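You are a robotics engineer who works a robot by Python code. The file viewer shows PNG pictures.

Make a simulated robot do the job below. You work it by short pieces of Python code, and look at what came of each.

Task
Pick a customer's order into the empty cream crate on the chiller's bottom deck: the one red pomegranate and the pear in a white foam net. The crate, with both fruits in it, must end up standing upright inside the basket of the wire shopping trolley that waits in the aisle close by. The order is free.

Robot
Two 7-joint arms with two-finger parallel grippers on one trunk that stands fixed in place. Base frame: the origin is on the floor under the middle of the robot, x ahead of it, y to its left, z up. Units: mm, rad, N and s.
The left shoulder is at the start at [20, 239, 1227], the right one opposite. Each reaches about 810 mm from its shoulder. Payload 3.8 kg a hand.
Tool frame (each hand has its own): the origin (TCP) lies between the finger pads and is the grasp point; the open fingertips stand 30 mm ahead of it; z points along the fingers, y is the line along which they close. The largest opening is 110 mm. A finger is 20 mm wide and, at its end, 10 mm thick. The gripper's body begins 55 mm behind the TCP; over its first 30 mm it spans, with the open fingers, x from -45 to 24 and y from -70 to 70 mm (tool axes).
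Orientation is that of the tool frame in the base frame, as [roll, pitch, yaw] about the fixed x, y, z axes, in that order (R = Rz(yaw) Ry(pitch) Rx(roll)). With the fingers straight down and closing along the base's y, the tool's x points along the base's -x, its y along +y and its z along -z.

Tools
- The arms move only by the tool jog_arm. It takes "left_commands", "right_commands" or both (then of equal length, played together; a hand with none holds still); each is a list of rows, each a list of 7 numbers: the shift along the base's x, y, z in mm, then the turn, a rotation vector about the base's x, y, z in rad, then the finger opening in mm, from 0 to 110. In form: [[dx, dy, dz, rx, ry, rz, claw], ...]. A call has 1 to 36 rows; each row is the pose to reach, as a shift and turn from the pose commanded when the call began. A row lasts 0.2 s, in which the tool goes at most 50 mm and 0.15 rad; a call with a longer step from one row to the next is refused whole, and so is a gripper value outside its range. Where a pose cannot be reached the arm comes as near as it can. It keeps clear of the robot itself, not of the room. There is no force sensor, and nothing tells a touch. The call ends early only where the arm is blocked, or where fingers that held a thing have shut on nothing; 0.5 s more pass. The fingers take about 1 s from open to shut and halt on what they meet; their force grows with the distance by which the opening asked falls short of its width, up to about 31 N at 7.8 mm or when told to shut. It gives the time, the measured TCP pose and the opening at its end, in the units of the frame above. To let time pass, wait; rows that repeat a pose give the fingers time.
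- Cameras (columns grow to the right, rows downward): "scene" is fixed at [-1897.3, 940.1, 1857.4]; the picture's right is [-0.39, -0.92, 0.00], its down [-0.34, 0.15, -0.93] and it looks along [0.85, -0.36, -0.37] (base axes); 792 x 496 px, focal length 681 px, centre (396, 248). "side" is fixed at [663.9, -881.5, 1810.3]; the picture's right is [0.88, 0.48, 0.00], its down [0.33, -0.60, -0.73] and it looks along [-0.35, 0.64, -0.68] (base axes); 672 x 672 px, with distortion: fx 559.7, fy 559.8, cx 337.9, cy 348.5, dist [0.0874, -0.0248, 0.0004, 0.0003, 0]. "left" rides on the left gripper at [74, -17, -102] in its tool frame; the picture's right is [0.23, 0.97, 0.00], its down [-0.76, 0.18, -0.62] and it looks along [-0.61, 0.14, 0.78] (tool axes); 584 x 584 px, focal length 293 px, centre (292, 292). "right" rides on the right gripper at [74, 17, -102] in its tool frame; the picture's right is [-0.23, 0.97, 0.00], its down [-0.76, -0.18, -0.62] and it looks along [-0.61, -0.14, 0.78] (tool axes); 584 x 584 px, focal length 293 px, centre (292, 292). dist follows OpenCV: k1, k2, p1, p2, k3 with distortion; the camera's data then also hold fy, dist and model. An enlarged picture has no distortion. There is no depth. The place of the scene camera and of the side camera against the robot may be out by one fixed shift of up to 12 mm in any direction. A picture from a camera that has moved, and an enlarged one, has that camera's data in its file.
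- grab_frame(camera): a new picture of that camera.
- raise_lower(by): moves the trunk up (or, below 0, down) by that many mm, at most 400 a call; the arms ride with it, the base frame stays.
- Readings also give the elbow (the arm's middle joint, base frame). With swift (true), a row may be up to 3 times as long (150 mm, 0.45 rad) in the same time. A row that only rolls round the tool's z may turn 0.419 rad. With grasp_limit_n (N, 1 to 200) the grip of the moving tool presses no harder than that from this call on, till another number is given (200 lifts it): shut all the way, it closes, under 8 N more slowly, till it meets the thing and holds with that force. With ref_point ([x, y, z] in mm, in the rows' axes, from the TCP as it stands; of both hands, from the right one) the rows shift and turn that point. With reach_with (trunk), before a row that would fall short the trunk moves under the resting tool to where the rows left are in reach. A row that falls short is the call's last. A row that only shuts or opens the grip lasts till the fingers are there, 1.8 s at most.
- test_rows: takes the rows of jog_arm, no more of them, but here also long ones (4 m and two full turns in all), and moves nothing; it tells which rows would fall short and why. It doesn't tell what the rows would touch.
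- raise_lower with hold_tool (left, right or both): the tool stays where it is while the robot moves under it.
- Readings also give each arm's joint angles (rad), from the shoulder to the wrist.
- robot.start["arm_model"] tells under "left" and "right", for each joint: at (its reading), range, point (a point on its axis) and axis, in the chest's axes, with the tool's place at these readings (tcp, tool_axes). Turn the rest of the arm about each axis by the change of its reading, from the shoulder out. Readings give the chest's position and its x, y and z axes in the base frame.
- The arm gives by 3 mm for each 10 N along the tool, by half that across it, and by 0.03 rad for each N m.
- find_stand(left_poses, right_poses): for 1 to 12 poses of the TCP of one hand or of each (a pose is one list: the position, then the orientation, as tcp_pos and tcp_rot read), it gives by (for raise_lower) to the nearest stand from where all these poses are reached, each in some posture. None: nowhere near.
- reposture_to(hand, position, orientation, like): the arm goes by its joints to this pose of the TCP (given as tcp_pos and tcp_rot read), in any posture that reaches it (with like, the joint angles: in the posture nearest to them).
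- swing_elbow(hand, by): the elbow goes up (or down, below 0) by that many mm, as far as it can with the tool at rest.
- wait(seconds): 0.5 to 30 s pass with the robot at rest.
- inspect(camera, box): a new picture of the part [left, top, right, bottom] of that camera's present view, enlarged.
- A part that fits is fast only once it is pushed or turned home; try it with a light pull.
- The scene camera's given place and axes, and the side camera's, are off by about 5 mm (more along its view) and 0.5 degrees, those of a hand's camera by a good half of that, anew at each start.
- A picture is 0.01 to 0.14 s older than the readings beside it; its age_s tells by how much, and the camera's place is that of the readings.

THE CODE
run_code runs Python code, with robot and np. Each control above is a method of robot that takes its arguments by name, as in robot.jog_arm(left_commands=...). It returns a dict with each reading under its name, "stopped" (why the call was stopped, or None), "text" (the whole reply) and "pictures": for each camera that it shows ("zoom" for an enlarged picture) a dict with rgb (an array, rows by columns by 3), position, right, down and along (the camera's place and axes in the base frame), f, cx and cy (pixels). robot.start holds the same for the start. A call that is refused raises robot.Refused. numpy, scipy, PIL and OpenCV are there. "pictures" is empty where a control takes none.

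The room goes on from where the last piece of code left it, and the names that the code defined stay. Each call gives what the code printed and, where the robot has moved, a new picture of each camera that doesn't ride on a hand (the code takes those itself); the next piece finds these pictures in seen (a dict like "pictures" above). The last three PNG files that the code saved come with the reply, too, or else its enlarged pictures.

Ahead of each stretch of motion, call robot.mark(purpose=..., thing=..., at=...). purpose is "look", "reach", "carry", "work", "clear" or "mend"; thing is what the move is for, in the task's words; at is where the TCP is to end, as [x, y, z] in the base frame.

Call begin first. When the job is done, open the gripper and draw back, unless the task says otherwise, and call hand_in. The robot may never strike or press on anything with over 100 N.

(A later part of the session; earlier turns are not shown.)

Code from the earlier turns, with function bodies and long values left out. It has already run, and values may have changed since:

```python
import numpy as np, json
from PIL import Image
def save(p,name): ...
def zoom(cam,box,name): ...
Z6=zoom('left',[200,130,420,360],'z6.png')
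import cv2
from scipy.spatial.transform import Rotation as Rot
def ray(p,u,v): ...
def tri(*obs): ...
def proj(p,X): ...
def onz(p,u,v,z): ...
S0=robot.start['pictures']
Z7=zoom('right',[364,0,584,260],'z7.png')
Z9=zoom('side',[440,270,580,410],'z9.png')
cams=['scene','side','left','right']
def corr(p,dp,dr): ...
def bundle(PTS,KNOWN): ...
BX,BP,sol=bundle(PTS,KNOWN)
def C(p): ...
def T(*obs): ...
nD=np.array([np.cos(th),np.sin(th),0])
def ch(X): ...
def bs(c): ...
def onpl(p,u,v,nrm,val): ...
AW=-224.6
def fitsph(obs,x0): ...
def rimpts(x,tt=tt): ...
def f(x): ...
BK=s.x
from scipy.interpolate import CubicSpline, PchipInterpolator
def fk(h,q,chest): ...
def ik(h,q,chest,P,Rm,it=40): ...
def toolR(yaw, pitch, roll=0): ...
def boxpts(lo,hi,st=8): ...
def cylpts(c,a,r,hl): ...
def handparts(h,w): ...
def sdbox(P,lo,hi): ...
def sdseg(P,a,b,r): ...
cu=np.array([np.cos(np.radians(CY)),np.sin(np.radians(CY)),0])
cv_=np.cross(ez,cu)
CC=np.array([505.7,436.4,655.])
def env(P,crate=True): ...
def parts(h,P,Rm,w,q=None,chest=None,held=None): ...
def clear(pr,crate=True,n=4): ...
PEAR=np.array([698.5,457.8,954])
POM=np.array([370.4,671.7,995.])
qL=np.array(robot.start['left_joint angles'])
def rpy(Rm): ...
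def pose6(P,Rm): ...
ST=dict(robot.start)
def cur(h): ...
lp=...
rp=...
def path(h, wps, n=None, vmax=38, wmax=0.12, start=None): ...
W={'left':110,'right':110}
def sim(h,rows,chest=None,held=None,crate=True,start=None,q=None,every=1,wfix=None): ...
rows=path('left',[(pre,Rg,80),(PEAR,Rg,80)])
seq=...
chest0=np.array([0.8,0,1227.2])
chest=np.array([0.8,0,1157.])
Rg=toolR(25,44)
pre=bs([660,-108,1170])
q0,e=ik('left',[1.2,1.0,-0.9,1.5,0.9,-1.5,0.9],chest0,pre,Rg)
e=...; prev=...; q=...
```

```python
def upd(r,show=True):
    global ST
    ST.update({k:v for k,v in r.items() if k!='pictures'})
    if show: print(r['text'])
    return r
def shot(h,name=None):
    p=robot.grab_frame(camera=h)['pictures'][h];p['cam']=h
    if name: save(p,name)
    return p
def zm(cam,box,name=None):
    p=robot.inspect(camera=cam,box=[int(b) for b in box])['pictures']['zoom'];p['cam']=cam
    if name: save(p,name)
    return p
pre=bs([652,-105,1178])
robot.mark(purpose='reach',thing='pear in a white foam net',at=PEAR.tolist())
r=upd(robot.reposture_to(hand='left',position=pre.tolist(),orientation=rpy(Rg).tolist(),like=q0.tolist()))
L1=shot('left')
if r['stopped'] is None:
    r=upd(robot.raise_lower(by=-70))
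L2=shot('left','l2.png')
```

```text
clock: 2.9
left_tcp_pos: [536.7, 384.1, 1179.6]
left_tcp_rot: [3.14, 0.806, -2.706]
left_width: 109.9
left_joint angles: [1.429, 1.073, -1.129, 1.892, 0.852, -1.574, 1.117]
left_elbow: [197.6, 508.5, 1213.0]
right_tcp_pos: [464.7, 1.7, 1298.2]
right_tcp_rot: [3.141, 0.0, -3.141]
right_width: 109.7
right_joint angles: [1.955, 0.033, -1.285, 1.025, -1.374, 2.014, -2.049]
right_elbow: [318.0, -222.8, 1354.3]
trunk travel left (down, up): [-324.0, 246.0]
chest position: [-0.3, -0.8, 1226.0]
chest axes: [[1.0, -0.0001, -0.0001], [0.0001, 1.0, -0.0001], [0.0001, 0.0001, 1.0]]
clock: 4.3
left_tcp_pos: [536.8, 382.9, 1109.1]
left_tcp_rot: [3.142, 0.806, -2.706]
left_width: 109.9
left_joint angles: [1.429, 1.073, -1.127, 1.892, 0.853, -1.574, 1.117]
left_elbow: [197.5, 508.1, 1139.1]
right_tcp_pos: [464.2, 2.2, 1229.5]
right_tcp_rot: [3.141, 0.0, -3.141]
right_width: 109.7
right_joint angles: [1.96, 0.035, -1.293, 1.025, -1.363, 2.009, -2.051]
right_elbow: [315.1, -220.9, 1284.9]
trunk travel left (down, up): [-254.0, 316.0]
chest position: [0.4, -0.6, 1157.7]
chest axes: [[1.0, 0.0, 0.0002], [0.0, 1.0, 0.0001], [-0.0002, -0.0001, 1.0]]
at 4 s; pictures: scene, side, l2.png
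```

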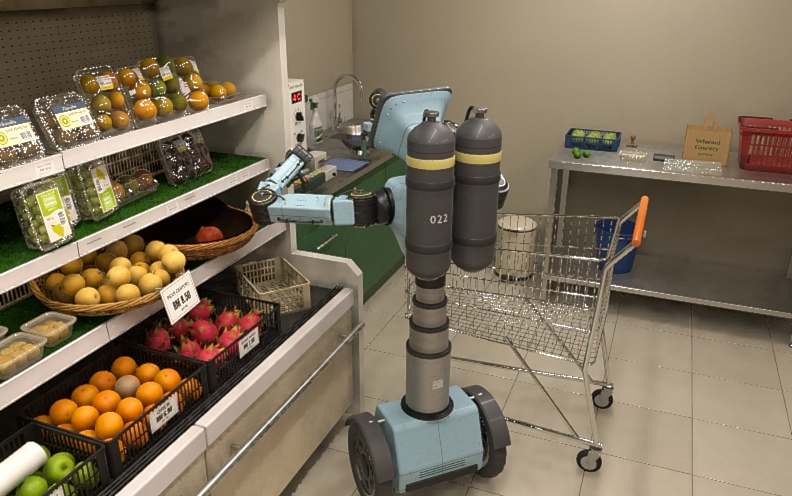

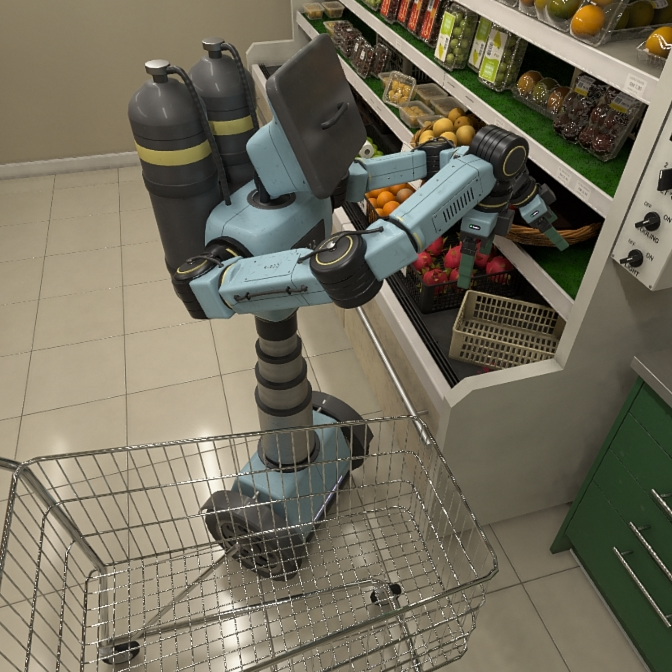

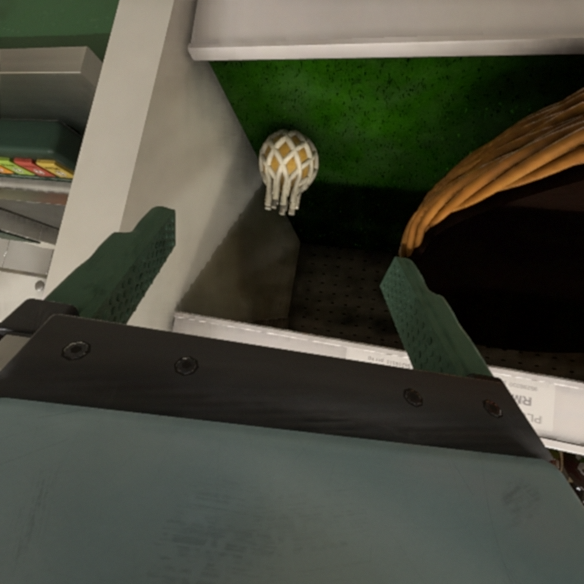

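```python
def axes(p): return np.stack([p['right'],p['down'],p['along']],1)
def C(p):
    i=cams.index(p['cam']);dp=BX[6*i:6*i+3]+(BX[24:27] if i<2 else 0);dr=BX[6*i+3:6*i+6]
    if i>=2:
        M=axes(p)@axes(S0[p['cam']]).T;dp=M@dp;dr=M@dr
    return corr(p,dp,dr)
def overlay(p,name,pts=(),sph=(),lines=()):
    im=np.ascontiguousarray(np.asarray(p['rgb']).astype(np.uint8));c=C(p)
    for X in pts:
        u,v=proj(c,X)[0];cv2.circle(im,(int(round(u)),int(round(v))),2,(0,255,255),-1)
    for X,r in sph:
        d=X-c['position'];d/=np.linalg.norm(d);a=np.cross(d,[.1,.2,.9]);a/=np.linalg.norm(a);b=np.cross(d,a)
        for t in np.linspace(0,2*np.pi,37):
            u,v=proj(c,X+r*(a*np.cos(t)+b*np.sin(t)))[0];cv2.circle(im,(int(round(u)),int(round(v))),1,(255,0,255),-1)
    for a,b in lines:
        q=proj(c,np.linspace(a,b,12)).round().astype(np.int32);cv2.polylines(im,[q],False,(255,0,255),1)
    Image.fromarray(im).save(name)
Zp=zm('left',[230,110,350,230])
overlay(Zp,'o1.png',pts=[PEAR],sph=[(PEAR,32.3)])
overlay(L2,'o2.png',pts=[BP['s1top'],BP['s1bot'],bs([756,-221,1130])],lines=[(bs([720,AW,921]),bs([950,AW,921]))])
```

```text
at 4 s; pictures: o1.png, o2.png
```

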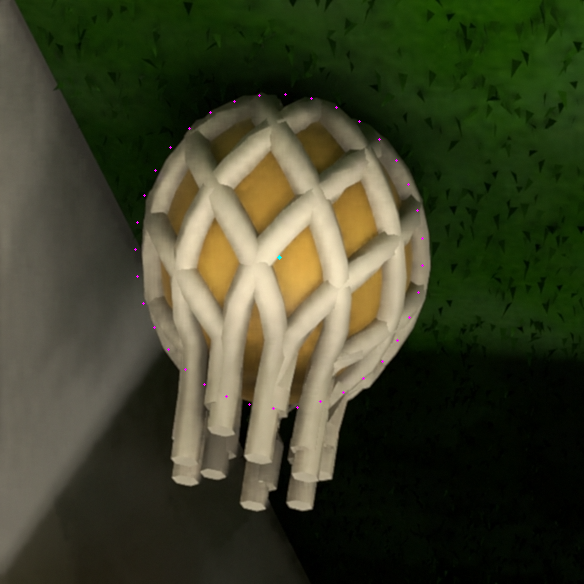

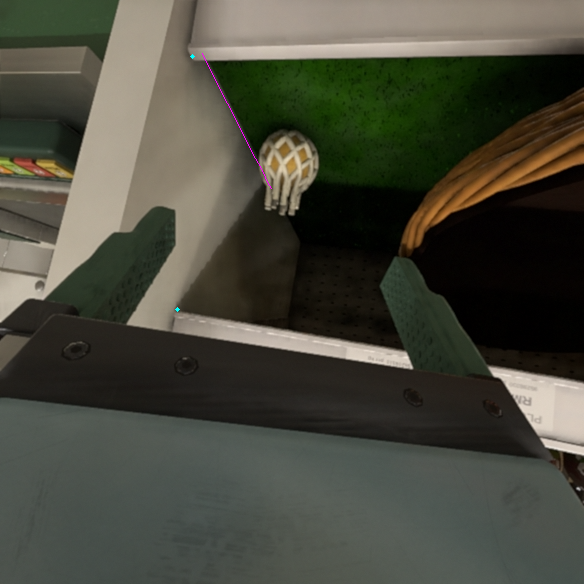

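```python
PEAR=PEAR+Rg[:,1]*1.3
G=PEAR-Rg[:,2]*6+[0,0,1.5]+Rg[:,1]*1.0
rows=path('left',[(G-Rg[:,2]*110+Rg[:,1]*1,Rg,78),(G,Rg,78)],vmax=28)
sim('left',rows,every=2)
def go(h,rows,show=True,**kw):
    rows=np.array(rows,float)
    t=robot.test_rows(**{h+'_commands':rows.tolist()})['text']
    if 'every row is in reach' not in t:
        print('NOT MOVED',t);return None
    r=upd(robot.jog_arm(**{h+'_commands':rows.tolist()},**kw),False);W[h]=rows[-1][6]
    if show: print('stopped',r['stopped'],{k:r[k] for k in r if k.startswith(h) or k in('clock','chest position')})
    return r
r=go('left',rows);print(G)
L3=shot('left','l3.png')
Zs=zm('scene',[200,160,332,243],'s3.png')
```

```text
0 [ 657. -107. 1105.] [ 1.42  1.07 -1.13  1.87  0.85 -1.55  1.11]  [ 198.  508. 1144.] [(51, 'fing', 'side'), (61, 'fing', 's2'), (71, 'fing', 'basket')]
2 [ 688. -117. 1081.] [ 1.39  1.04 -1.15  1.75  0.81 -1.45  1.06]  [ 206.  502. 1135.] [(45, 'fing', 'side'), (54, 'fing', 's2'), (58, 'fing', 'basket')]
4 [ 724. -129. 1051.] [ 1.35  0.98 -1.18  1.58  0.78 -1.33  1.01]  [ 219.  491. 1125.] [(33, 'body', 's2'), (39, 'fing', 'side'), (51, 'fing', 's2')]
6 [ 759. -141. 1019.] [ 1.32  0.91 -1.2   1.4   0.75 -1.21  0.95]  [ 236.  476. 1114.] [(23, 'body', 's2'), (28, 'fing', 'side'), (48, 'body', 'side')]
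8 [ 792. -153.  986.] [ 1.3   0.82 -1.21  1.17  0.75 -1.08  0.88]  [ 255.  455. 1103.] [(16, 'fing', 'side'), (30, 'body', 's2'), (30, 'wrist', 's2')]
10 [ 811. -161.  964.] [ 1.29  0.74 -1.22  1.    0.76 -0.98  0.82]  [ 269.  436. 1097.] [(8, 'fing', 'side'), (15, 'fing', 's1'), (18, 'wrist', 's2')]
11 [ 815. -162.  960.] [ 1.29  0.73 -1.22  0.97  0.76 -0.97  0.81]  [ 272.  432. 1096.] [(7, 'fing', 'side'), (11, 'fing', 's1'), (17, 'wrist', 's2')]
stopped None {'clock': 7.1, 'left_tcp_pos': [695.1, 459.2, 959.6], 'left_tcp_rot': [3.141, 0.799, -2.706], 'left_width': 77.2, 'left_joint angles': [1.286, 0.714, -1.203, 0.942, 0.757, -0.963, 0.791], 'left_elbow': [275.3, 428.4, 1094.8], "left joints allow a turn about the tool's z of": [4.014, -3.316], 'chest position': [-0.2, -0.1, 1158.2]}
[693.616 458.06  959.668]
at 7 s; pictures: scene, side, l3.png, s3.png
```

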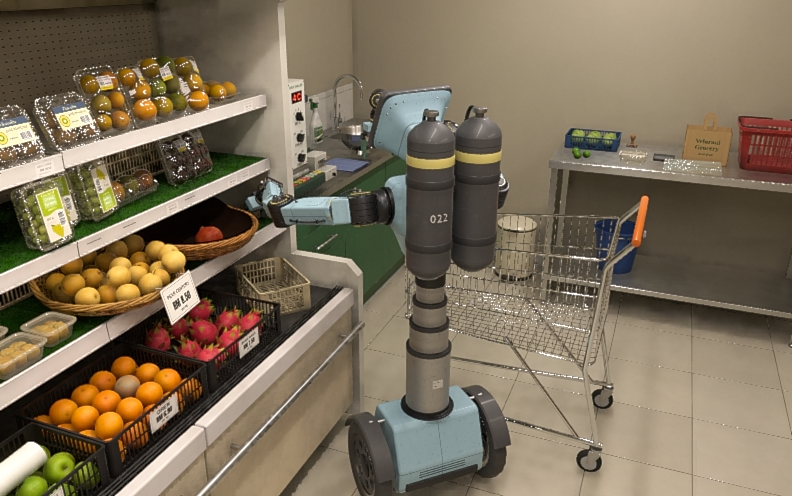

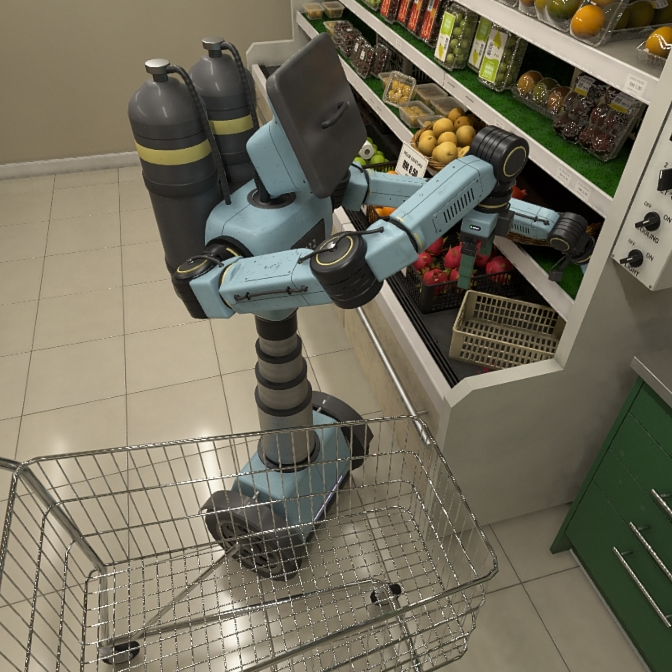

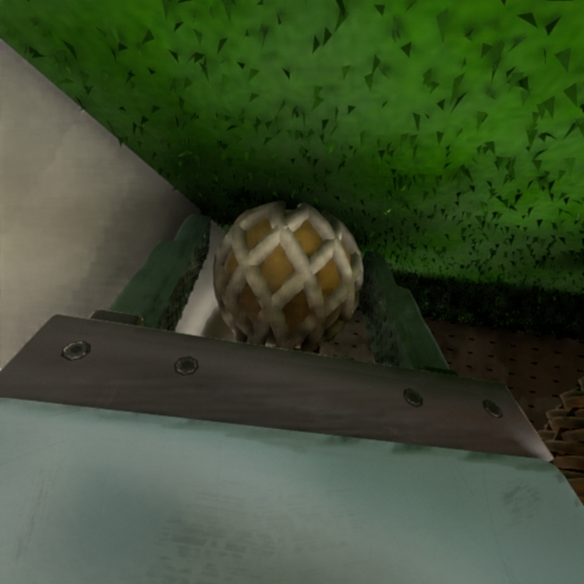

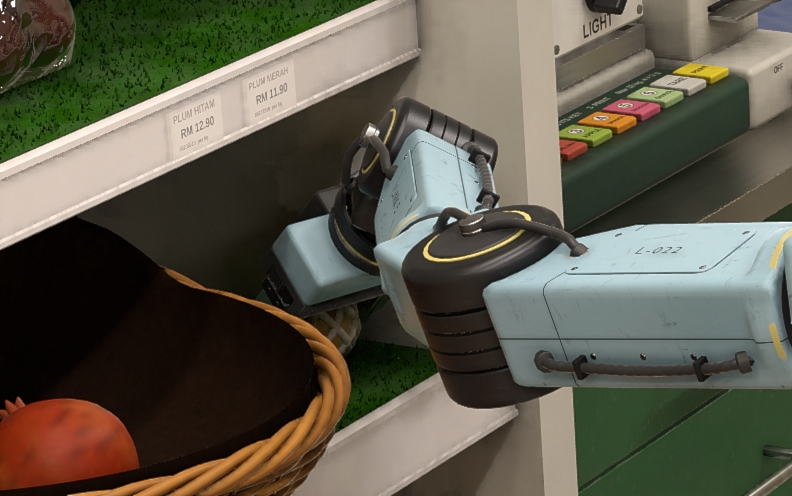

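```python
r=go('left',[[0,0,0,0,0,0,0]],grasp_limit_n=12)
L4=shot('left','l4.png')
Pg,Rg_=cur('left')
u_=np.random.default_rng(0).normal(size=(300,3));u_/=np.linalg.norm(u_,axis=1)[:,None]
heldPear=(np.concatenate([PEAR+33*u_,PEAR+[0,0,42]+14*u_])-Pg)@Rg_
Rp=toolR(7,44.2)
PUT=CC+52*cu+[0,0,42.5]
print(ch(PUT))
wps=[(bs([775,-146,990]),Rg_,0),(bs([690,-110,998]),toolR(18,44.2),0),(bs([640,-80,950]),toolR(10,44.2),0),(bs([640,-62,840]),Rp,0),(PUT+[0,0,80]-8*cu,Rp,0),(PUT+[0,0,22],Rp,0)]
rows=path('left',wps,vmax=30)
sim('left',rows,held=heldPear,wfix=64);print(len(rows))
```

```text
stopped None {'clock': 8.7, 'left_tcp_pos': [694.6, 458.7, 959.6], 'left_tcp_rot': [3.14, 0.801, -2.705], 'left_width': 60.2, 'left_joint angles': [1.285, 0.717, -1.201, 0.948, 0.756, -0.963, 0.794], 'left_elbow': [273.5, 430.2, 1097.6], "left joints allow a turn about the tool's z of": [4.014, -3.316], 'chest position': [-0.3, -0.1, 1158.2]}
[707.584 -77.277 697.5  ]
0 [ 810. -160.  966.] [ 1.29  0.74 -1.2   1.01  0.75 -1.    0.82]  [ 268.  437. 1096.] [(7, 'held', 's1'), (15, 'fing', 'side'), (17, 'fing', 's1')]
1 [ 797. -155.  978.] [ 1.29  0.79 -1.2   1.13  0.74 -1.05  0.86]  [ 259.  449. 1100.] [(19, 'held', 's1'), (21, 'fing', 'side'), (26, 'wrist', 's2')]
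2 [ 774. -146.  990.] [ 1.28  0.87 -1.2   1.29  0.73 -1.13  0.93]  [ 243.  467. 1102.] [(30, 'fing', 'side'), (31, 'held', 's1'), (32, 'body', 's2')]
3 [ 748. -135.  994.] [ 1.26  0.94 -1.19  1.46  0.73 -1.18  0.99]  [ 225.  483. 1103.] [(29, 'held', 's1'), (40, 'fing', 'side'), (43, 'fing', 's1')]
4 [ 723. -125.  997.] [ 1.23  1.01 -1.19  1.6   0.74 -1.2   1.02]  [ 206.  498. 1105.] [(19, 'held', 's1'), (29, 'fing', 's1'), (50, 'fing', 'basket')]
5 [ 697. -114.  998.] [ 1.21  1.09 -1.18  1.74  0.75 -1.2   1.04]  [ 186.  512. 1108.] [(18, 'held', 's1'), (29, 'fing', 's1'), (50, 'fing', 'basket')]
6 [ 673. -101.  993.] [ 1.18  1.16 -1.19  1.86  0.76 -1.18  1.05]  [ 166.  523. 1110.] [(18, 'held', 's1'), (24, 'fing', 's1'), (49, 'fing', 'basket')]
7 [653. -91. 976.] [ 1.13  1.22 -1.2   1.94  0.74 -1.13  1.07]  [ 148.  532. 1110.] [(12, 'fing', 's1'), (18, 'held', 's1'), (51, 'fing', 'basket')]
8 [640. -81. 954.] [ 1.07  1.27 -1.22  1.99  0.7  -1.05  1.09]  [ 133.  538. 1109.] [(9, 'fing', 's1'), (22, 'held', 's1'), (52, 'body', 'basket')]
9 [640. -74. 927.] [ 1.02  1.28 -1.25  1.98  0.65 -0.97  1.11]  [ 126.  540. 1104.] [(9, 'fing', 's1'), (23, 'held', 's1'), (49, 'body', 'basket')]
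10 [640. -68. 899.] [ 0.97  1.28 -1.27  1.95  0.59 -0.9   1.13]  [ 122.  540. 1098.] [(9, 'fing', 's1'), (23, 'held', 's1'), (49, 'body', 's1')]
11 [640. -64. 872.] [ 0.92  1.27 -1.3   1.91  0.52 -0.83  1.17]  [ 122.  538. 1091.] [(22, 'fing', 's1'), (28, 'held', 's1'), (44, 'fore', 'basket')]
12 [640. -62. 844.] [ 0.87  1.25 -1.31  1.87  0.45 -0.78  1.21]  [ 124.  535. 1081.] [(38, 'fing', 's1'), (40, 'held', 's1'), (43, 'fore', 'basket')]
13 [652. -64. 820.] [ 0.85  1.2  -1.32  1.77  0.42 -0.72  1.22]  [ 132.  529. 1069.] [(35, 'body', 's1'), (37, 'held', 's1'), (38, 'fore', 'basket')]
14 [675. -67. 805.] [ 0.86  1.15 -1.34  1.64  0.45 -0.65  1.17]  [ 143.  522. 1061.] [(19, 'body', 's1'), (29, 'fore', 'basket'), (34, 'held', 's1')]
15 [696. -71. 787.] [ 0.87  1.09 -1.35  1.51  0.48 -0.57  1.12]  [ 156.  512. 1051.] [(11, 'body', 's1'), (24, 'fore', 'basket'), (40, 'cam', 'crate')]
16 [704. -74. 761.] [ 0.84  1.03 -1.36  1.4   0.46 -0.51  1.12]  [ 166.  501. 1037.] [(22, 'body', 's1'), (32, 'fore', 'basket'), (39, 'cam', 'crate')]
17 [707. -76. 740.] [ 0.82  0.99 -1.36  1.32  0.43 -0.47  1.13]  [ 171.  492. 1025.] [(36, 'body', 's1'), (40, 'fore', 'basket'), (40, 'wrist', 's1')]
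18 [707. -77. 726.] [ 0.8   0.96 -1.35  1.26  0.41 -0.44  1.14]  [ 175.  485. 1017.] [(34, 'held', 'deck'), (40, 'cam', 'crate'), (44, 'fing', 'deck')]
19 [708. -77. 720.] [ 0.79  0.94 -1.35  1.24  0.39 -0.43  1.15]  [ 176.  482. 1012.] [(27, 'held', 'deck'), (37, 'fing', 'deck'), (41, 'cam', 'crate')]
20
at 9 s; pictures: scene, side, l4.png
```

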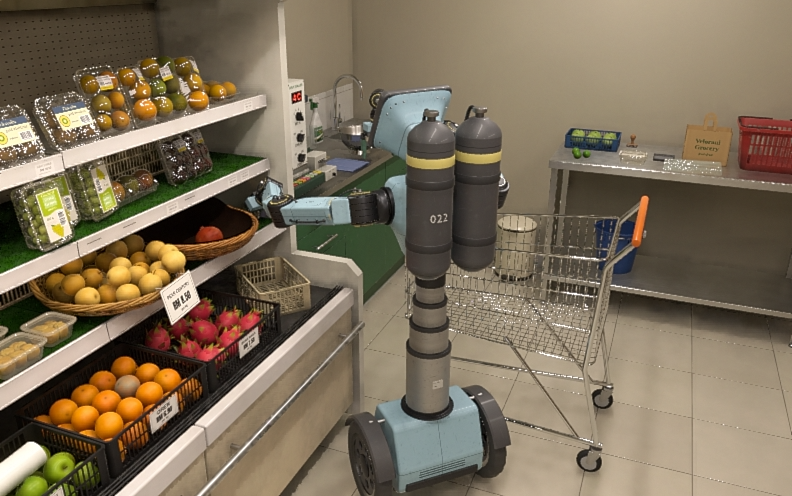

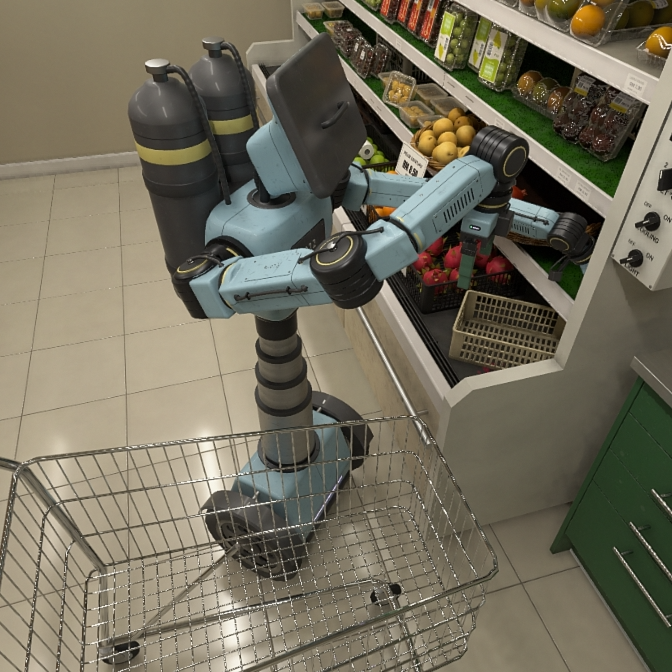

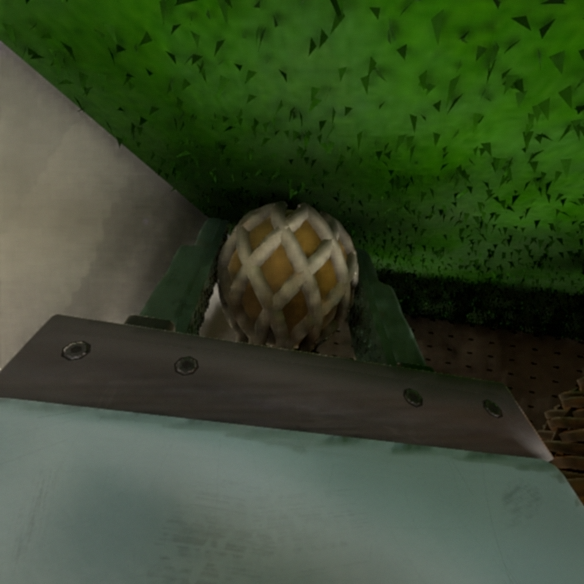

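```python
PUT=CC+48*cu-4*cv_+[0,0,42.5]
robot.mark(purpose='carry',thing='pear in a white foam net',at=PUT.tolist())
wps=[(bs([775,-146,995]),Rg_,0),(bs([685,-112,1006]),toolR(18,44.2),0),(bs([626,-85,955]),toolR(10,44.2),0),(bs([632,-66,832]),Rp,0)]
rows=path('left',wps,vmax=30)
sim('left',rows,held=heldPear,wfix=64,every=2)
r=go('left',rows)
L5=shot('left')
cor=[CC+a*152*cu+b*104*cv_+[0,0,110.5] for a,b in[(-1,-1),(1,-1),(1,1),(-1,1)]]
corf=[CC+a*146*cu+b*97*cv_+[0,0,3] for a,b in[(-1,-1),(1,-1),(1,1),(-1,1)]]
overlay(L5,'l5.png',lines=[(cor[i],cor[(i+1)%4]) for i in range(4)]+[(corf[i],corf[(i+1)%4]) for i in range(4)])
```

```text
0 [ 811. -160.  966.] [ 1.29  0.74 -1.2   1.01  0.75 -1.    0.82]  [ 269.  436. 1097.] [(7, 'held', 's1'), (15, 'fing', 'side'), (17, 'fing', 's1')]
2 [ 778. -147.  994.] [ 1.29  0.86 -1.19  1.27  0.74 -1.13  0.92]  [ 246.  464. 1104.] [(27, 'body', 's2'), (28, 'fing', 'side'), (35, 'held', 's1')]
4 [ 728. -129. 1003.] [ 1.25  1.   -1.19  1.57  0.74 -1.21  1.01]  [ 212.  494. 1107.] [(27, 'held', 's1'), (37, 'fing', 's1'), (46, 'fing', 'side')]
6 [ 677. -109. 1005.] [ 1.21  1.13 -1.18  1.83  0.76 -1.23  1.05]  [ 176.  518. 1112.] [(28, 'held', 's1'), (36, 'fing', 's1'), (54, 'fing', 'basket')]
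8 [635. -92. 976.] [ 1.12  1.23 -1.2   2.    0.72 -1.15  1.1 ]  [ 144.  534. 1110.] [(25, 'fing', 's1'), (34, 'held', 's1'), (62, 'fing', 'basket')]
10 [626. -78. 926.] [ 1.02  1.28 -1.25  2.02  0.62 -1.    1.14]  [ 127.  539. 1103.] [(23, 'fing', 's1'), (37, 'held', 's1'), (62, 'body', 'basket')]
12 [628. -69. 872.] [ 0.92  1.27 -1.3   1.95  0.5  -0.87  1.2 ]  [ 123.  538. 1089.] [(33, 'fing', 's1'), (38, 'held', 's1'), (52, 'fore', 'basket')]
14 [631. -66. 839.] [ 0.86  1.23 -1.32  1.88  0.41 -0.8   1.25]  [ 126.  533. 1077.] [(47, 'fing', 'crate'), (48, 'fing', 's1'), (49, 'fore', 'basket')]
15 [632. -66. 832.] [ 0.85  1.23 -1.33  1.87  0.4  -0.79  1.26]  [ 127.  532. 1074.] [(41, 'fing', 'crate'), (49, 'fore', 'basket'), (51, 'fing', 's1')]
stopped None {'clock': 12.3, 'left_tcp_pos': [495.1, 397.8, 830.1], 'left_tcp_rot': [-3.14, 0.796, -3.018], 'left_width': 60.0, 'left_joint angles': [0.873, 1.229, -1.351, 1.868, 0.398, -0.785, 1.267], 'left_elbow': [125.0, 530.8, 1071.7], "left joints allow a turn about the tool's z of": [4.887, -3.84], 'chest position': [-0.1, 0.3, 1157.2]}
at 12 s; pictures: scene, side, l5.png
```

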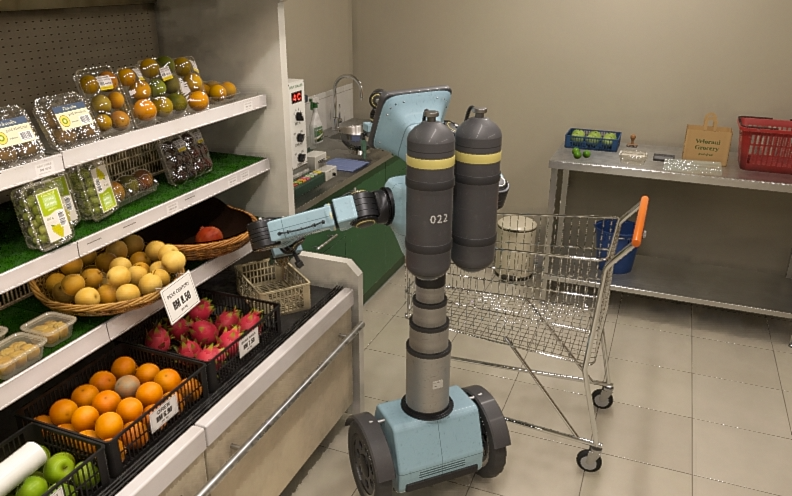

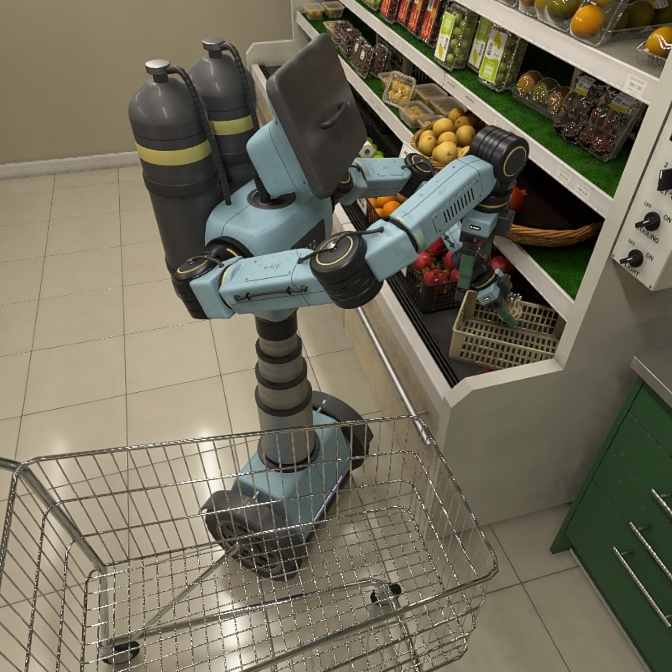

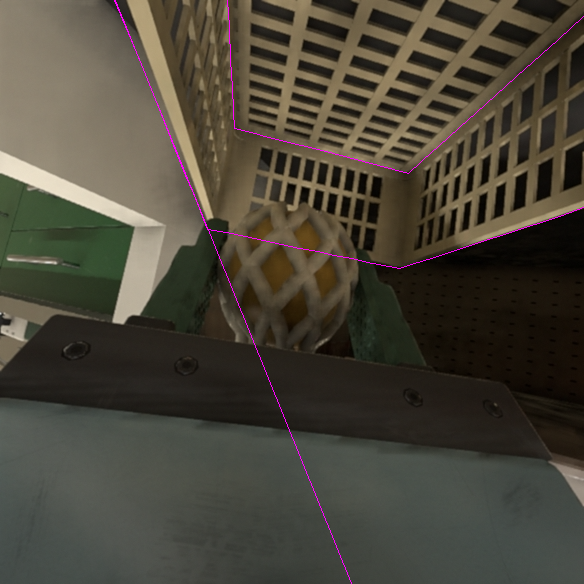

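```python
def ortho(p,z,c=CC,ur=(-160,160),vr=(-110,110),res=0.5,u=None,v=None):
    u=cu if u is None else u; v=cv_ if v is None else v
    U,V=np.meshgrid(np.arange(*ur,res),np.arange(*vr,res))
    X=c[None,:]*[1,1,0]+U.reshape(-1,1)*u+V.reshape(-1,1)*v+[0,0,z]
    q=proj(C(p),X).reshape(U.shape+(2,)).astype(np.float32)
    return cv2.remap(np.asarray(p['rgb']).astype(np.uint8),q[...,0],q[...,1],cv2.INTER_LINEAR)
def ncc(a,b):
    a=a.astype(float).mean(2);b=b.astype(float).mean(2)
    a-=cv2.GaussianBlur(a,(0,0),20);b-=cv2.GaussianBlur(b,(0,0),20)
    return (a*b).sum()/np.sqrt((a*a).sum()*(b*b).sum())
for z in range(650,670,1):
    k=dict(ur=(40,130),vr=(-60,70));k2=dict(ur=(10,110),vr=(30,85))
    print(z,round(ncc(ortho(L5,z,**k),ortho(Z6,z,**k)),2),round(ncc(ortho(L5,z,**k),ortho(Z7,z,**k)),2),round(ncc(ortho(L5,z,**k2),ortho(Z9,z,**k2)),2))
```

```text
650 0.44 0.11 -0.28
651 0.59 0.31 -0.19
652 0.72 0.49 -0.05
653 0.83 0.64 0.12
654 0.9 0.77 0.29
655 0.91 0.83 0.47
656 0.87 0.8 0.59
657 0.77 0.66 0.57
658 0.62 0.47 0.42
659 0.45 0.26 0.22
660 0.25 0.04 -0.0
661 0.07 -0.15 -0.24
662 -0.11 -0.32 -0.45
663 -0.26 -0.43 -0.52
664 -0.38 -0.45 -0.45
665 -0.46 -0.38 -0.28
666 -0.48 -0.24 -0.06
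667 -0.44 -0.07 0.16
668 -0.35 0.1 0.36
669 -0.23 0.25 0.49
at 12 s; pictures: none, as the robot has not moved
```

```python
PUT=CC+48*cu-4*cv_+[0,0,39.3]
wps=[(PUT+[0,0,78]-14*cu,Rp,0),(PUT+[0,0,20],Rp,0),(PUT,Rp,0)]
rows=path('left',wps,vmax=20)
sim('left',rows,held=heldPear,wfix=62,every=1)
r=go('left',rows);print(PUT)
L6=shot('left','l6.png')
Zs=zm('side',[450,260,580,390],'s6.png')
```

```text
0 [637. -66. 827.] [ 0.87  1.22 -1.35  1.84  0.4  -0.77  1.26]  [ 130.  532. 1074.] [(39, 'fing', 'crate'), (45, 'fore', 'basket'), (49, 'body', 's1')]
1 [647. -66. 821.] [ 0.87  1.21 -1.36  1.79  0.41 -0.74  1.24]  [ 133.  530. 1071.] [(38, 'fing', 'crate'), (40, 'body', 's1'), (40, 'fore', 'basket')]
2 [661. -66. 811.] [ 0.88  1.18 -1.36  1.72  0.42 -0.69  1.22]  [ 139.  526. 1066.] [(31, 'body', 's1'), (35, 'fore', 'basket'), (37, 'held', 's1')]
3 [673. -67. 800.] [ 0.87  1.15 -1.37  1.64  0.43 -0.64  1.2 ]  [ 145.  522. 1060.] [(22, 'body', 's1'), (30, 'fore', 'basket'), (40, 'cam', 'crate')]
4 [684. -68. 786.] [ 0.87  1.12 -1.38  1.56  0.43 -0.6   1.18]  [ 152.  516. 1053.] [(22, 'body', 's1'), (29, 'fore', 'basket'), (31, 'cam', 'crate')]
5 [692. -70. 770.] [ 0.86  1.08 -1.38  1.49  0.42 -0.55  1.18]  [ 158.  510. 1045.] [(26, 'body', 's1'), (28, 'cam', 'crate'), (32, 'fore', 'basket')]
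6 [696. -72. 754.] [ 0.84  1.04 -1.38  1.42  0.4  -0.52  1.19]  [ 164.  502. 1035.] [(31, 'cam', 'crate'), (32, 'body', 's1'), (37, 'fore', 'basket')]
7 [700. -76. 737.] [ 0.82  0.99 -1.38  1.35  0.38 -0.48  1.19]  [ 170.  494. 1025.] [(36, 'cam', 'crate'), (42, 'body', 's1'), (43, 'fore', 'basket')]
8 [702. -78. 720.] [ 0.8   0.95 -1.38  1.27  0.36 -0.44  1.2 ]  [ 175.  485. 1015.] [(28, 'held', 'deck'), (37, 'cam', 'crate'), (38, 'fing', 'deck')]
9 [702. -78. 707.] [ 0.78  0.92 -1.37  1.23  0.33 -0.42  1.22]  [ 178.  479. 1007.] [(15, 'held', 'deck'), (25, 'fing', 'deck'), (36, 'wrist', 'crate')]
10 [702. -78. 699.] [ 0.77  0.9  -1.37  1.19  0.32 -0.4   1.23]  [ 179.  474. 1002.] [(6, 'held', 'deck'), (17, 'fing', 'deck'), (31, 'wrist', 'crate')]
11 [702. -78. 694.] [ 0.76  0.89 -1.36  1.17  0.31 -0.39  1.23]  [180. 472. 999.] [(2, 'held', 'deck'), (12, 'fing', 'deck'), (27, 'wrist', 'crate')]
stopped None {'clock': 15.2, 'left_tcp_pos': [554.5, 438.6, 693.3], 'left_tcp_rot': [-3.14, 0.796, -3.018], 'left_width': 60.0, 'left_joint angles': [0.744, 0.89, -1.33, 1.171, 0.33, -0.394, 1.187], 'left_elbow': [177.8, 471.0, 996.1], "left joints allow a turn about the tool's z of": [5.585, -5.236], 'chest position': [-0.1, 0.2, 1157.2]}
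[553.828 438.322 694.3  ]
at 15 s; pictures: scene, side, l6.png, s6.png
```

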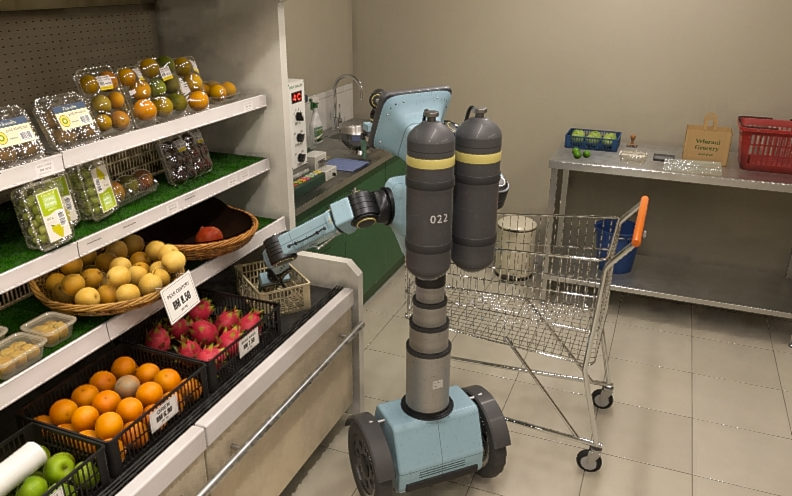

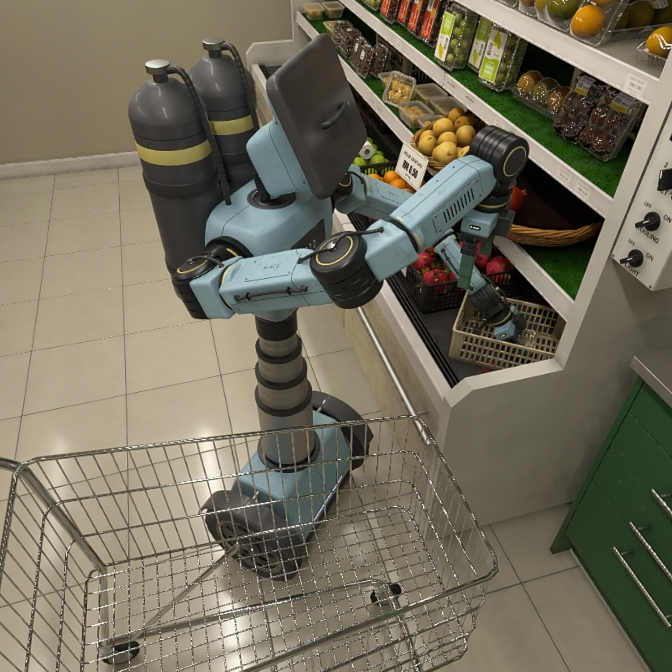

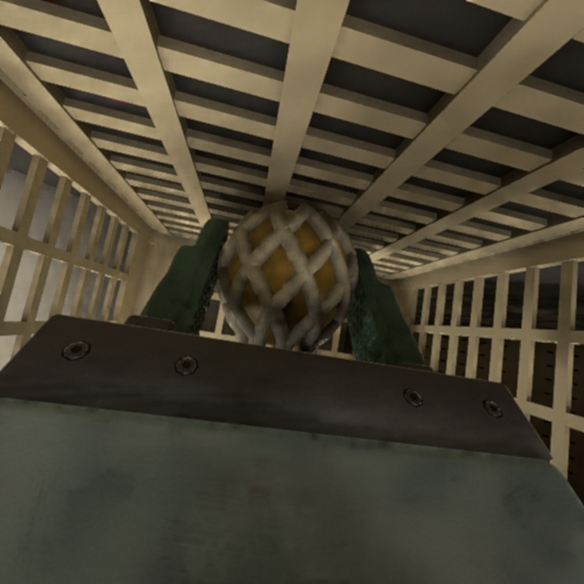

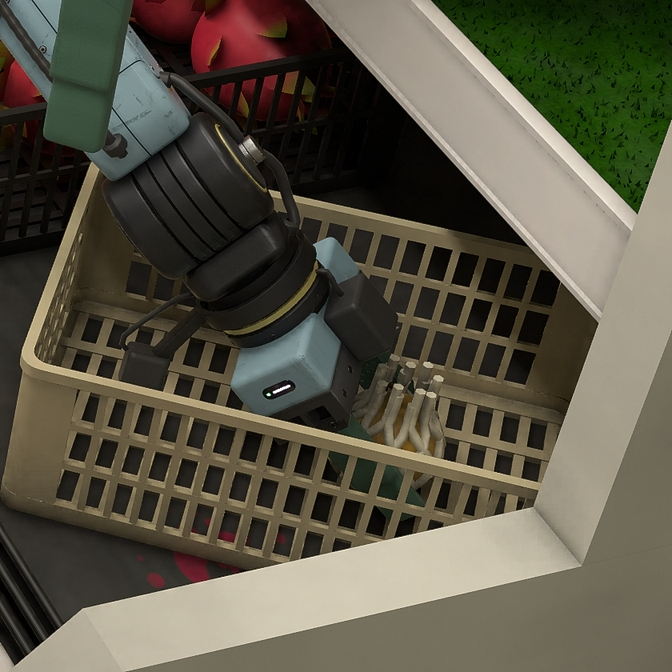

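```python
robot.mark(purpose='clear',thing='pear in a white foam net',at=bs([628,-66,835]).tolist())
r=go('left',[[0,0,0,0,0,0,86]])
L7=shot('left','l7.png')
Rm_=toolR(38,66);prePom=POM-Rm_[:,2]*85
wps=[(PUT+[0,0,30]-4*cu,Rp,88),(PUT+[0,0,80]-18*cu,toolR(7,46),92),(bs([622,-66,840]),toolR(8,48),100),(bs([580,-68,960]),toolR(12,53),110),(bs([585,-15,1078]),toolR(20,59),110),(bs([650,150,1100]),toolR(33,65),110),(prePom,Rm_,110)]
rows=path('left',wps,vmax=36)
q=sim('left',rows)
q,e=ik('left',q,chest,POM-Rm_[:,2]*4,Rm_);print(clear(parts('left',POM-Rm_[:,2]*4,Rm_,110,q,chest)))
print(robot.test_rows(left_commands=rows.tolist())['text'])
```

```text
stopped None {'clock': 15.7, 'left_tcp_pos': [554.6, 438.6, 693.6], 'left_tcp_rot': [-3.14, 0.796, -3.018], 'left_width': 86.1, 'left_joint angles': [0.744, 0.892, -1.328, 1.173, 0.33, -0.394, 1.187], 'left_elbow': [176.6, 473.3, 996.9], "left joints allow a turn about the tool's z of": [5.585, -5.236], 'chest position': [-0.1, 0.2, 1157.2]}
0 [701. -78. 705.] [ 0.75  0.92 -1.33  1.22  0.34 -0.42  1.18]  [ 175.  478. 1003.] [(23, 'fing', 'deck'), (33, 'fing', 'crate'), (34, 'wrist', 'crate')]
1 [698. -75. 728.] [ 0.78  0.98 -1.33  1.32  0.37 -0.47  1.18]  [ 168.  490. 1016.] [(32, 'cam', 'crate'), (32, 'fing', 'crate'), (46, 'body', 'crate')]
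2 [692. -68. 761.] [ 0.83  1.06 -1.36  1.46  0.46 -0.55  1.13]  [ 159.  507. 1039.] [(26, 'cam', 'crate'), (29, 'body', 's1'), (32, 'fing', 'crate')]
3 [676. -67. 791.] [ 0.87  1.13 -1.36  1.6   0.51 -0.65  1.12]  [ 149.  518. 1057.] [(22, 'body', 's1'), (28, 'fing', 'crate'), (28, 'fore', 'basket')]
4 [649. -66. 813.] [ 0.87  1.18 -1.34  1.76  0.5  -0.75  1.17]  [ 138.  527. 1067.] [(21, 'fing', 'crate'), (37, 'fore', 'basket'), (38, 'body', 's1')]
5 [624. -66. 837.] [ 0.89  1.23 -1.33  1.89  0.51 -0.86  1.2 ]  [ 130.  533. 1077.] [(42, 'fing', 'crate'), (46, 'fing', 's1'), (49, 'fore', 'basket')]
6 [607. -66. 868.] [ 0.94  1.26 -1.31  2.    0.57 -0.96  1.19]  [ 126.  537. 1089.] [(45, 'fing', 's1'), (60, 'fore', 'basket'), (72, 'fing', 'crate')]
7 [593. -67. 899.] [ 0.99  1.28 -1.28  2.08  0.66 -1.08  1.18]  [ 125.  540. 1099.] [(46, 'fing', 's1'), (72, 'fore', 'basket'), (74, 'fing', 'basket')]
8 [583. -68. 932.] [ 1.06  1.29 -1.25  2.14  0.76 -1.19  1.17]  [ 127.  541. 1108.] [(56, 'fing', 's1'), (66, 'fing', 'basket'), (84, 'body', 'basket')]
9 [580. -68. 967.] [ 1.13  1.28 -1.2   2.16  0.87 -1.3   1.14]  [ 131.  540. 1117.] [(60, 'fing', 'basket'), (61, 'fing', 's1'), (83, 'body', 'basket')]
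10 [ 581.  -61. 1001.] [ 1.2   1.29 -1.16  2.16  0.97 -1.39  1.12]  [ 132.  541. 1127.] [(49, 'fing', 'basket'), (74, 'fing', 's1'), (88, 'body', 'basket')]
11 [ 582.  -49. 1033.] [ 1.27  1.31 -1.11  2.16  1.07 -1.48  1.09]  [ 129.  543. 1137.] [(41, 'fing', 'basket'), (96, 'fing', 's1'), (98, 'body', 'basket')]
12 [ 583.  -32. 1063.] [ 1.33  1.33 -1.07  2.15  1.17 -1.56  1.07]  [ 122.  546. 1147.] [(36, 'fing', 'basket'), (110, 'body', 'basket'), (117, 'elbow', 'basket')]
13 [ 587.   -4. 1082.] [ 1.37  1.38 -1.04  2.14  1.24 -1.62  1.05]  [ 106.  551. 1155.] [(33, 'fing', 'basket'), (116, 'body', 'basket'), (132, 'elbow', 'basket')]
14 [ 597.   29. 1089.] [ 1.37  1.46 -1.02  2.12  1.3  -1.63  1.01]  [  82.  557. 1161.] [(31, 'fing', 'basket'), (113, 'body', 'basket'), (127, 'fing', 's2')]
15 [ 609.   61. 1094.] [ 1.37  1.53 -1.02  2.08  1.34 -1.62  0.96]  [  59.  560. 1165.] [(35, 'fing', 'basket'), (111, 'body', 'basket'), (117, 'fing', 's2')]
16 [ 622.   93. 1097.] [ 1.37  1.6  -1.01  2.03  1.37 -1.61  0.9 ]  [  38.  562. 1170.] [(44, 'fing', 'basket'), (105, 'fing', 's2'), (110, 'body', 'basket')]
17 [ 637.  124. 1099.] [ 1.37  1.66 -1.02  1.97  1.39 -1.6   0.83]  [  21.  562. 1173.] [(42, 'fing', 'basket'), (93, 'fing', 's2'), (97, 'body', 's2')]
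18 [ 653.  155. 1100.] [ 1.37  1.7  -1.02  1.9   1.4  -1.58  0.76]  [   7.  562. 1176.] [(42, 'fing', 'basket'), (80, 'fing', 's2'), (81, 'body', 's2')]
19 [ 671.  184. 1093.] [ 1.35  1.73 -1.05  1.82  1.4  -1.54  0.7 ]  [  -2.  561. 1177.] [(49, 'fing', 'basket'), (62, 'body', 's2'), (68, 'fing', 's2')]
20 [ 686.  203. 1083.] [ 1.34  1.74 -1.07  1.76  1.4  -1.5   0.65]  [  -5.  561. 1178.] [(47, 'body', 's2'), (53, 'fing', 'basket'), (60, 'fing', 's2')]
21 [ 696.  215. 1076.] [ 1.33  1.74 -1.09  1.71  1.4  -1.47  0.62]  [  -6.  561. 1178.] [(37, 'body', 's2'), (48, 'fing', 'basket'), (54, 'fing', 's2')]
22 [ 701.  221. 1073.] [ 1.33  1.74 -1.1   1.68  1.4  -1.45  0.61]  [  -6.  561. 1178.] [(32, 'body', 's2'), (46, 'fing', 'basket'), (51, 'fing', 's2')]
[(19, 'cam', 'basket'), (22, 'body', 's2'), (32, 'fing', 'basket'), (32, 'fing', 's1')]
every row is in reach
at 16 s; pictures: scene, side, l7.png
```

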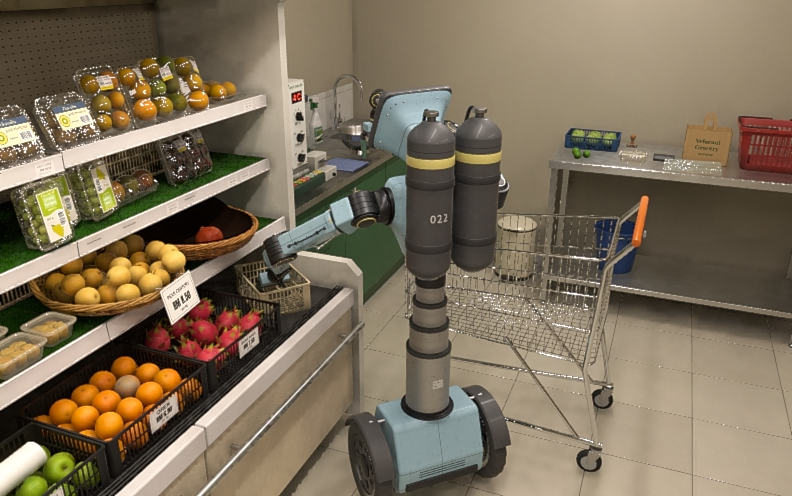

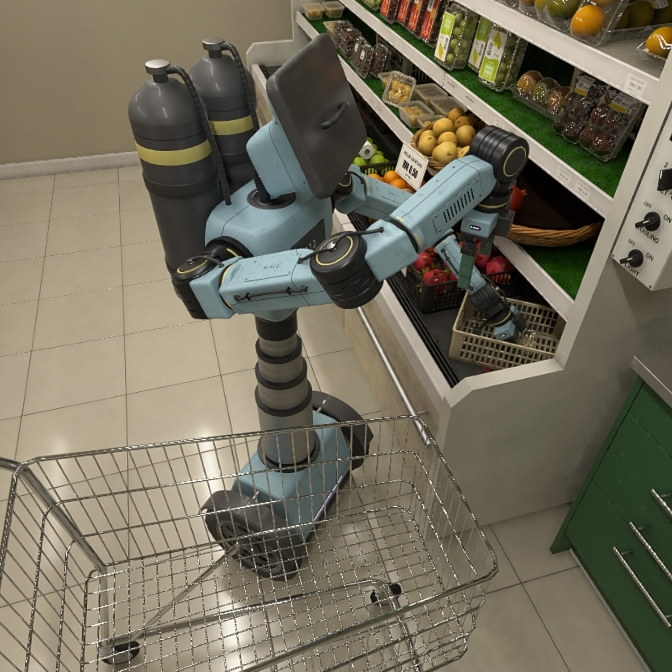

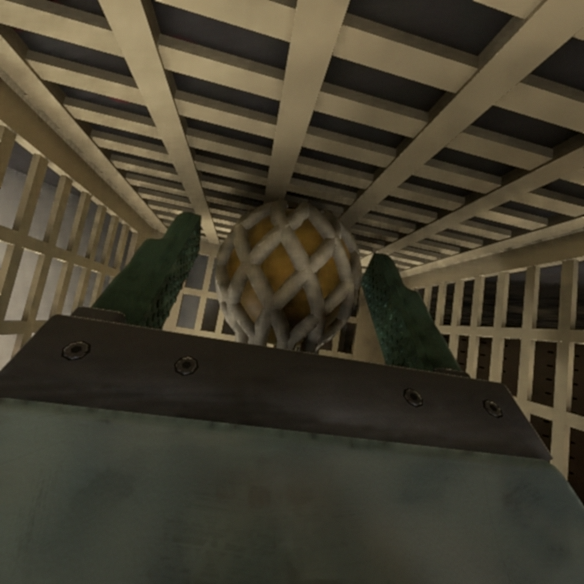

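```python
robot.mark(purpose='reach',thing='red pomegranate',at=POM.tolist())
r=go('left',rows)
L8=shot('left')
overlay(L8,'l8.png',pts=list(rimpts(BK,np.radians(np.arange(0,360,6)))),sph=[(POM,45.5)])
u,v=proj(C(L8),POM)[0]
Zq=zm('left',[u-110,v-110,u+110,v+110]);overlay(Zq,'o8.png',pts=[POM],sph=[(POM,45.5)])
Zs=zm('scene',[160,170,292,253]);overlay(Zs,'s8.png',sph=[(POM,45.5)])
```

```text
stopped None {'clock': 20.7, 'left_tcp_pos': [341.1, 648.9, 1074.9], 'left_tcp_rot': [-3.14, 0.424, -2.48], 'left_width': 109.8, 'left_joint angles': [1.361, 1.751, -1.122, 1.693, 1.396, -1.456, 0.606], 'left_elbow': [-6.1, 561.4, 1174.5], "left joints allow a turn about the tool's z of": [3.491, -2.269], 'chest position': [-0.0, 0.2, 1157.2]}
at 21 s; pictures: scene, side, l8.png, o8.png, s8.png
```

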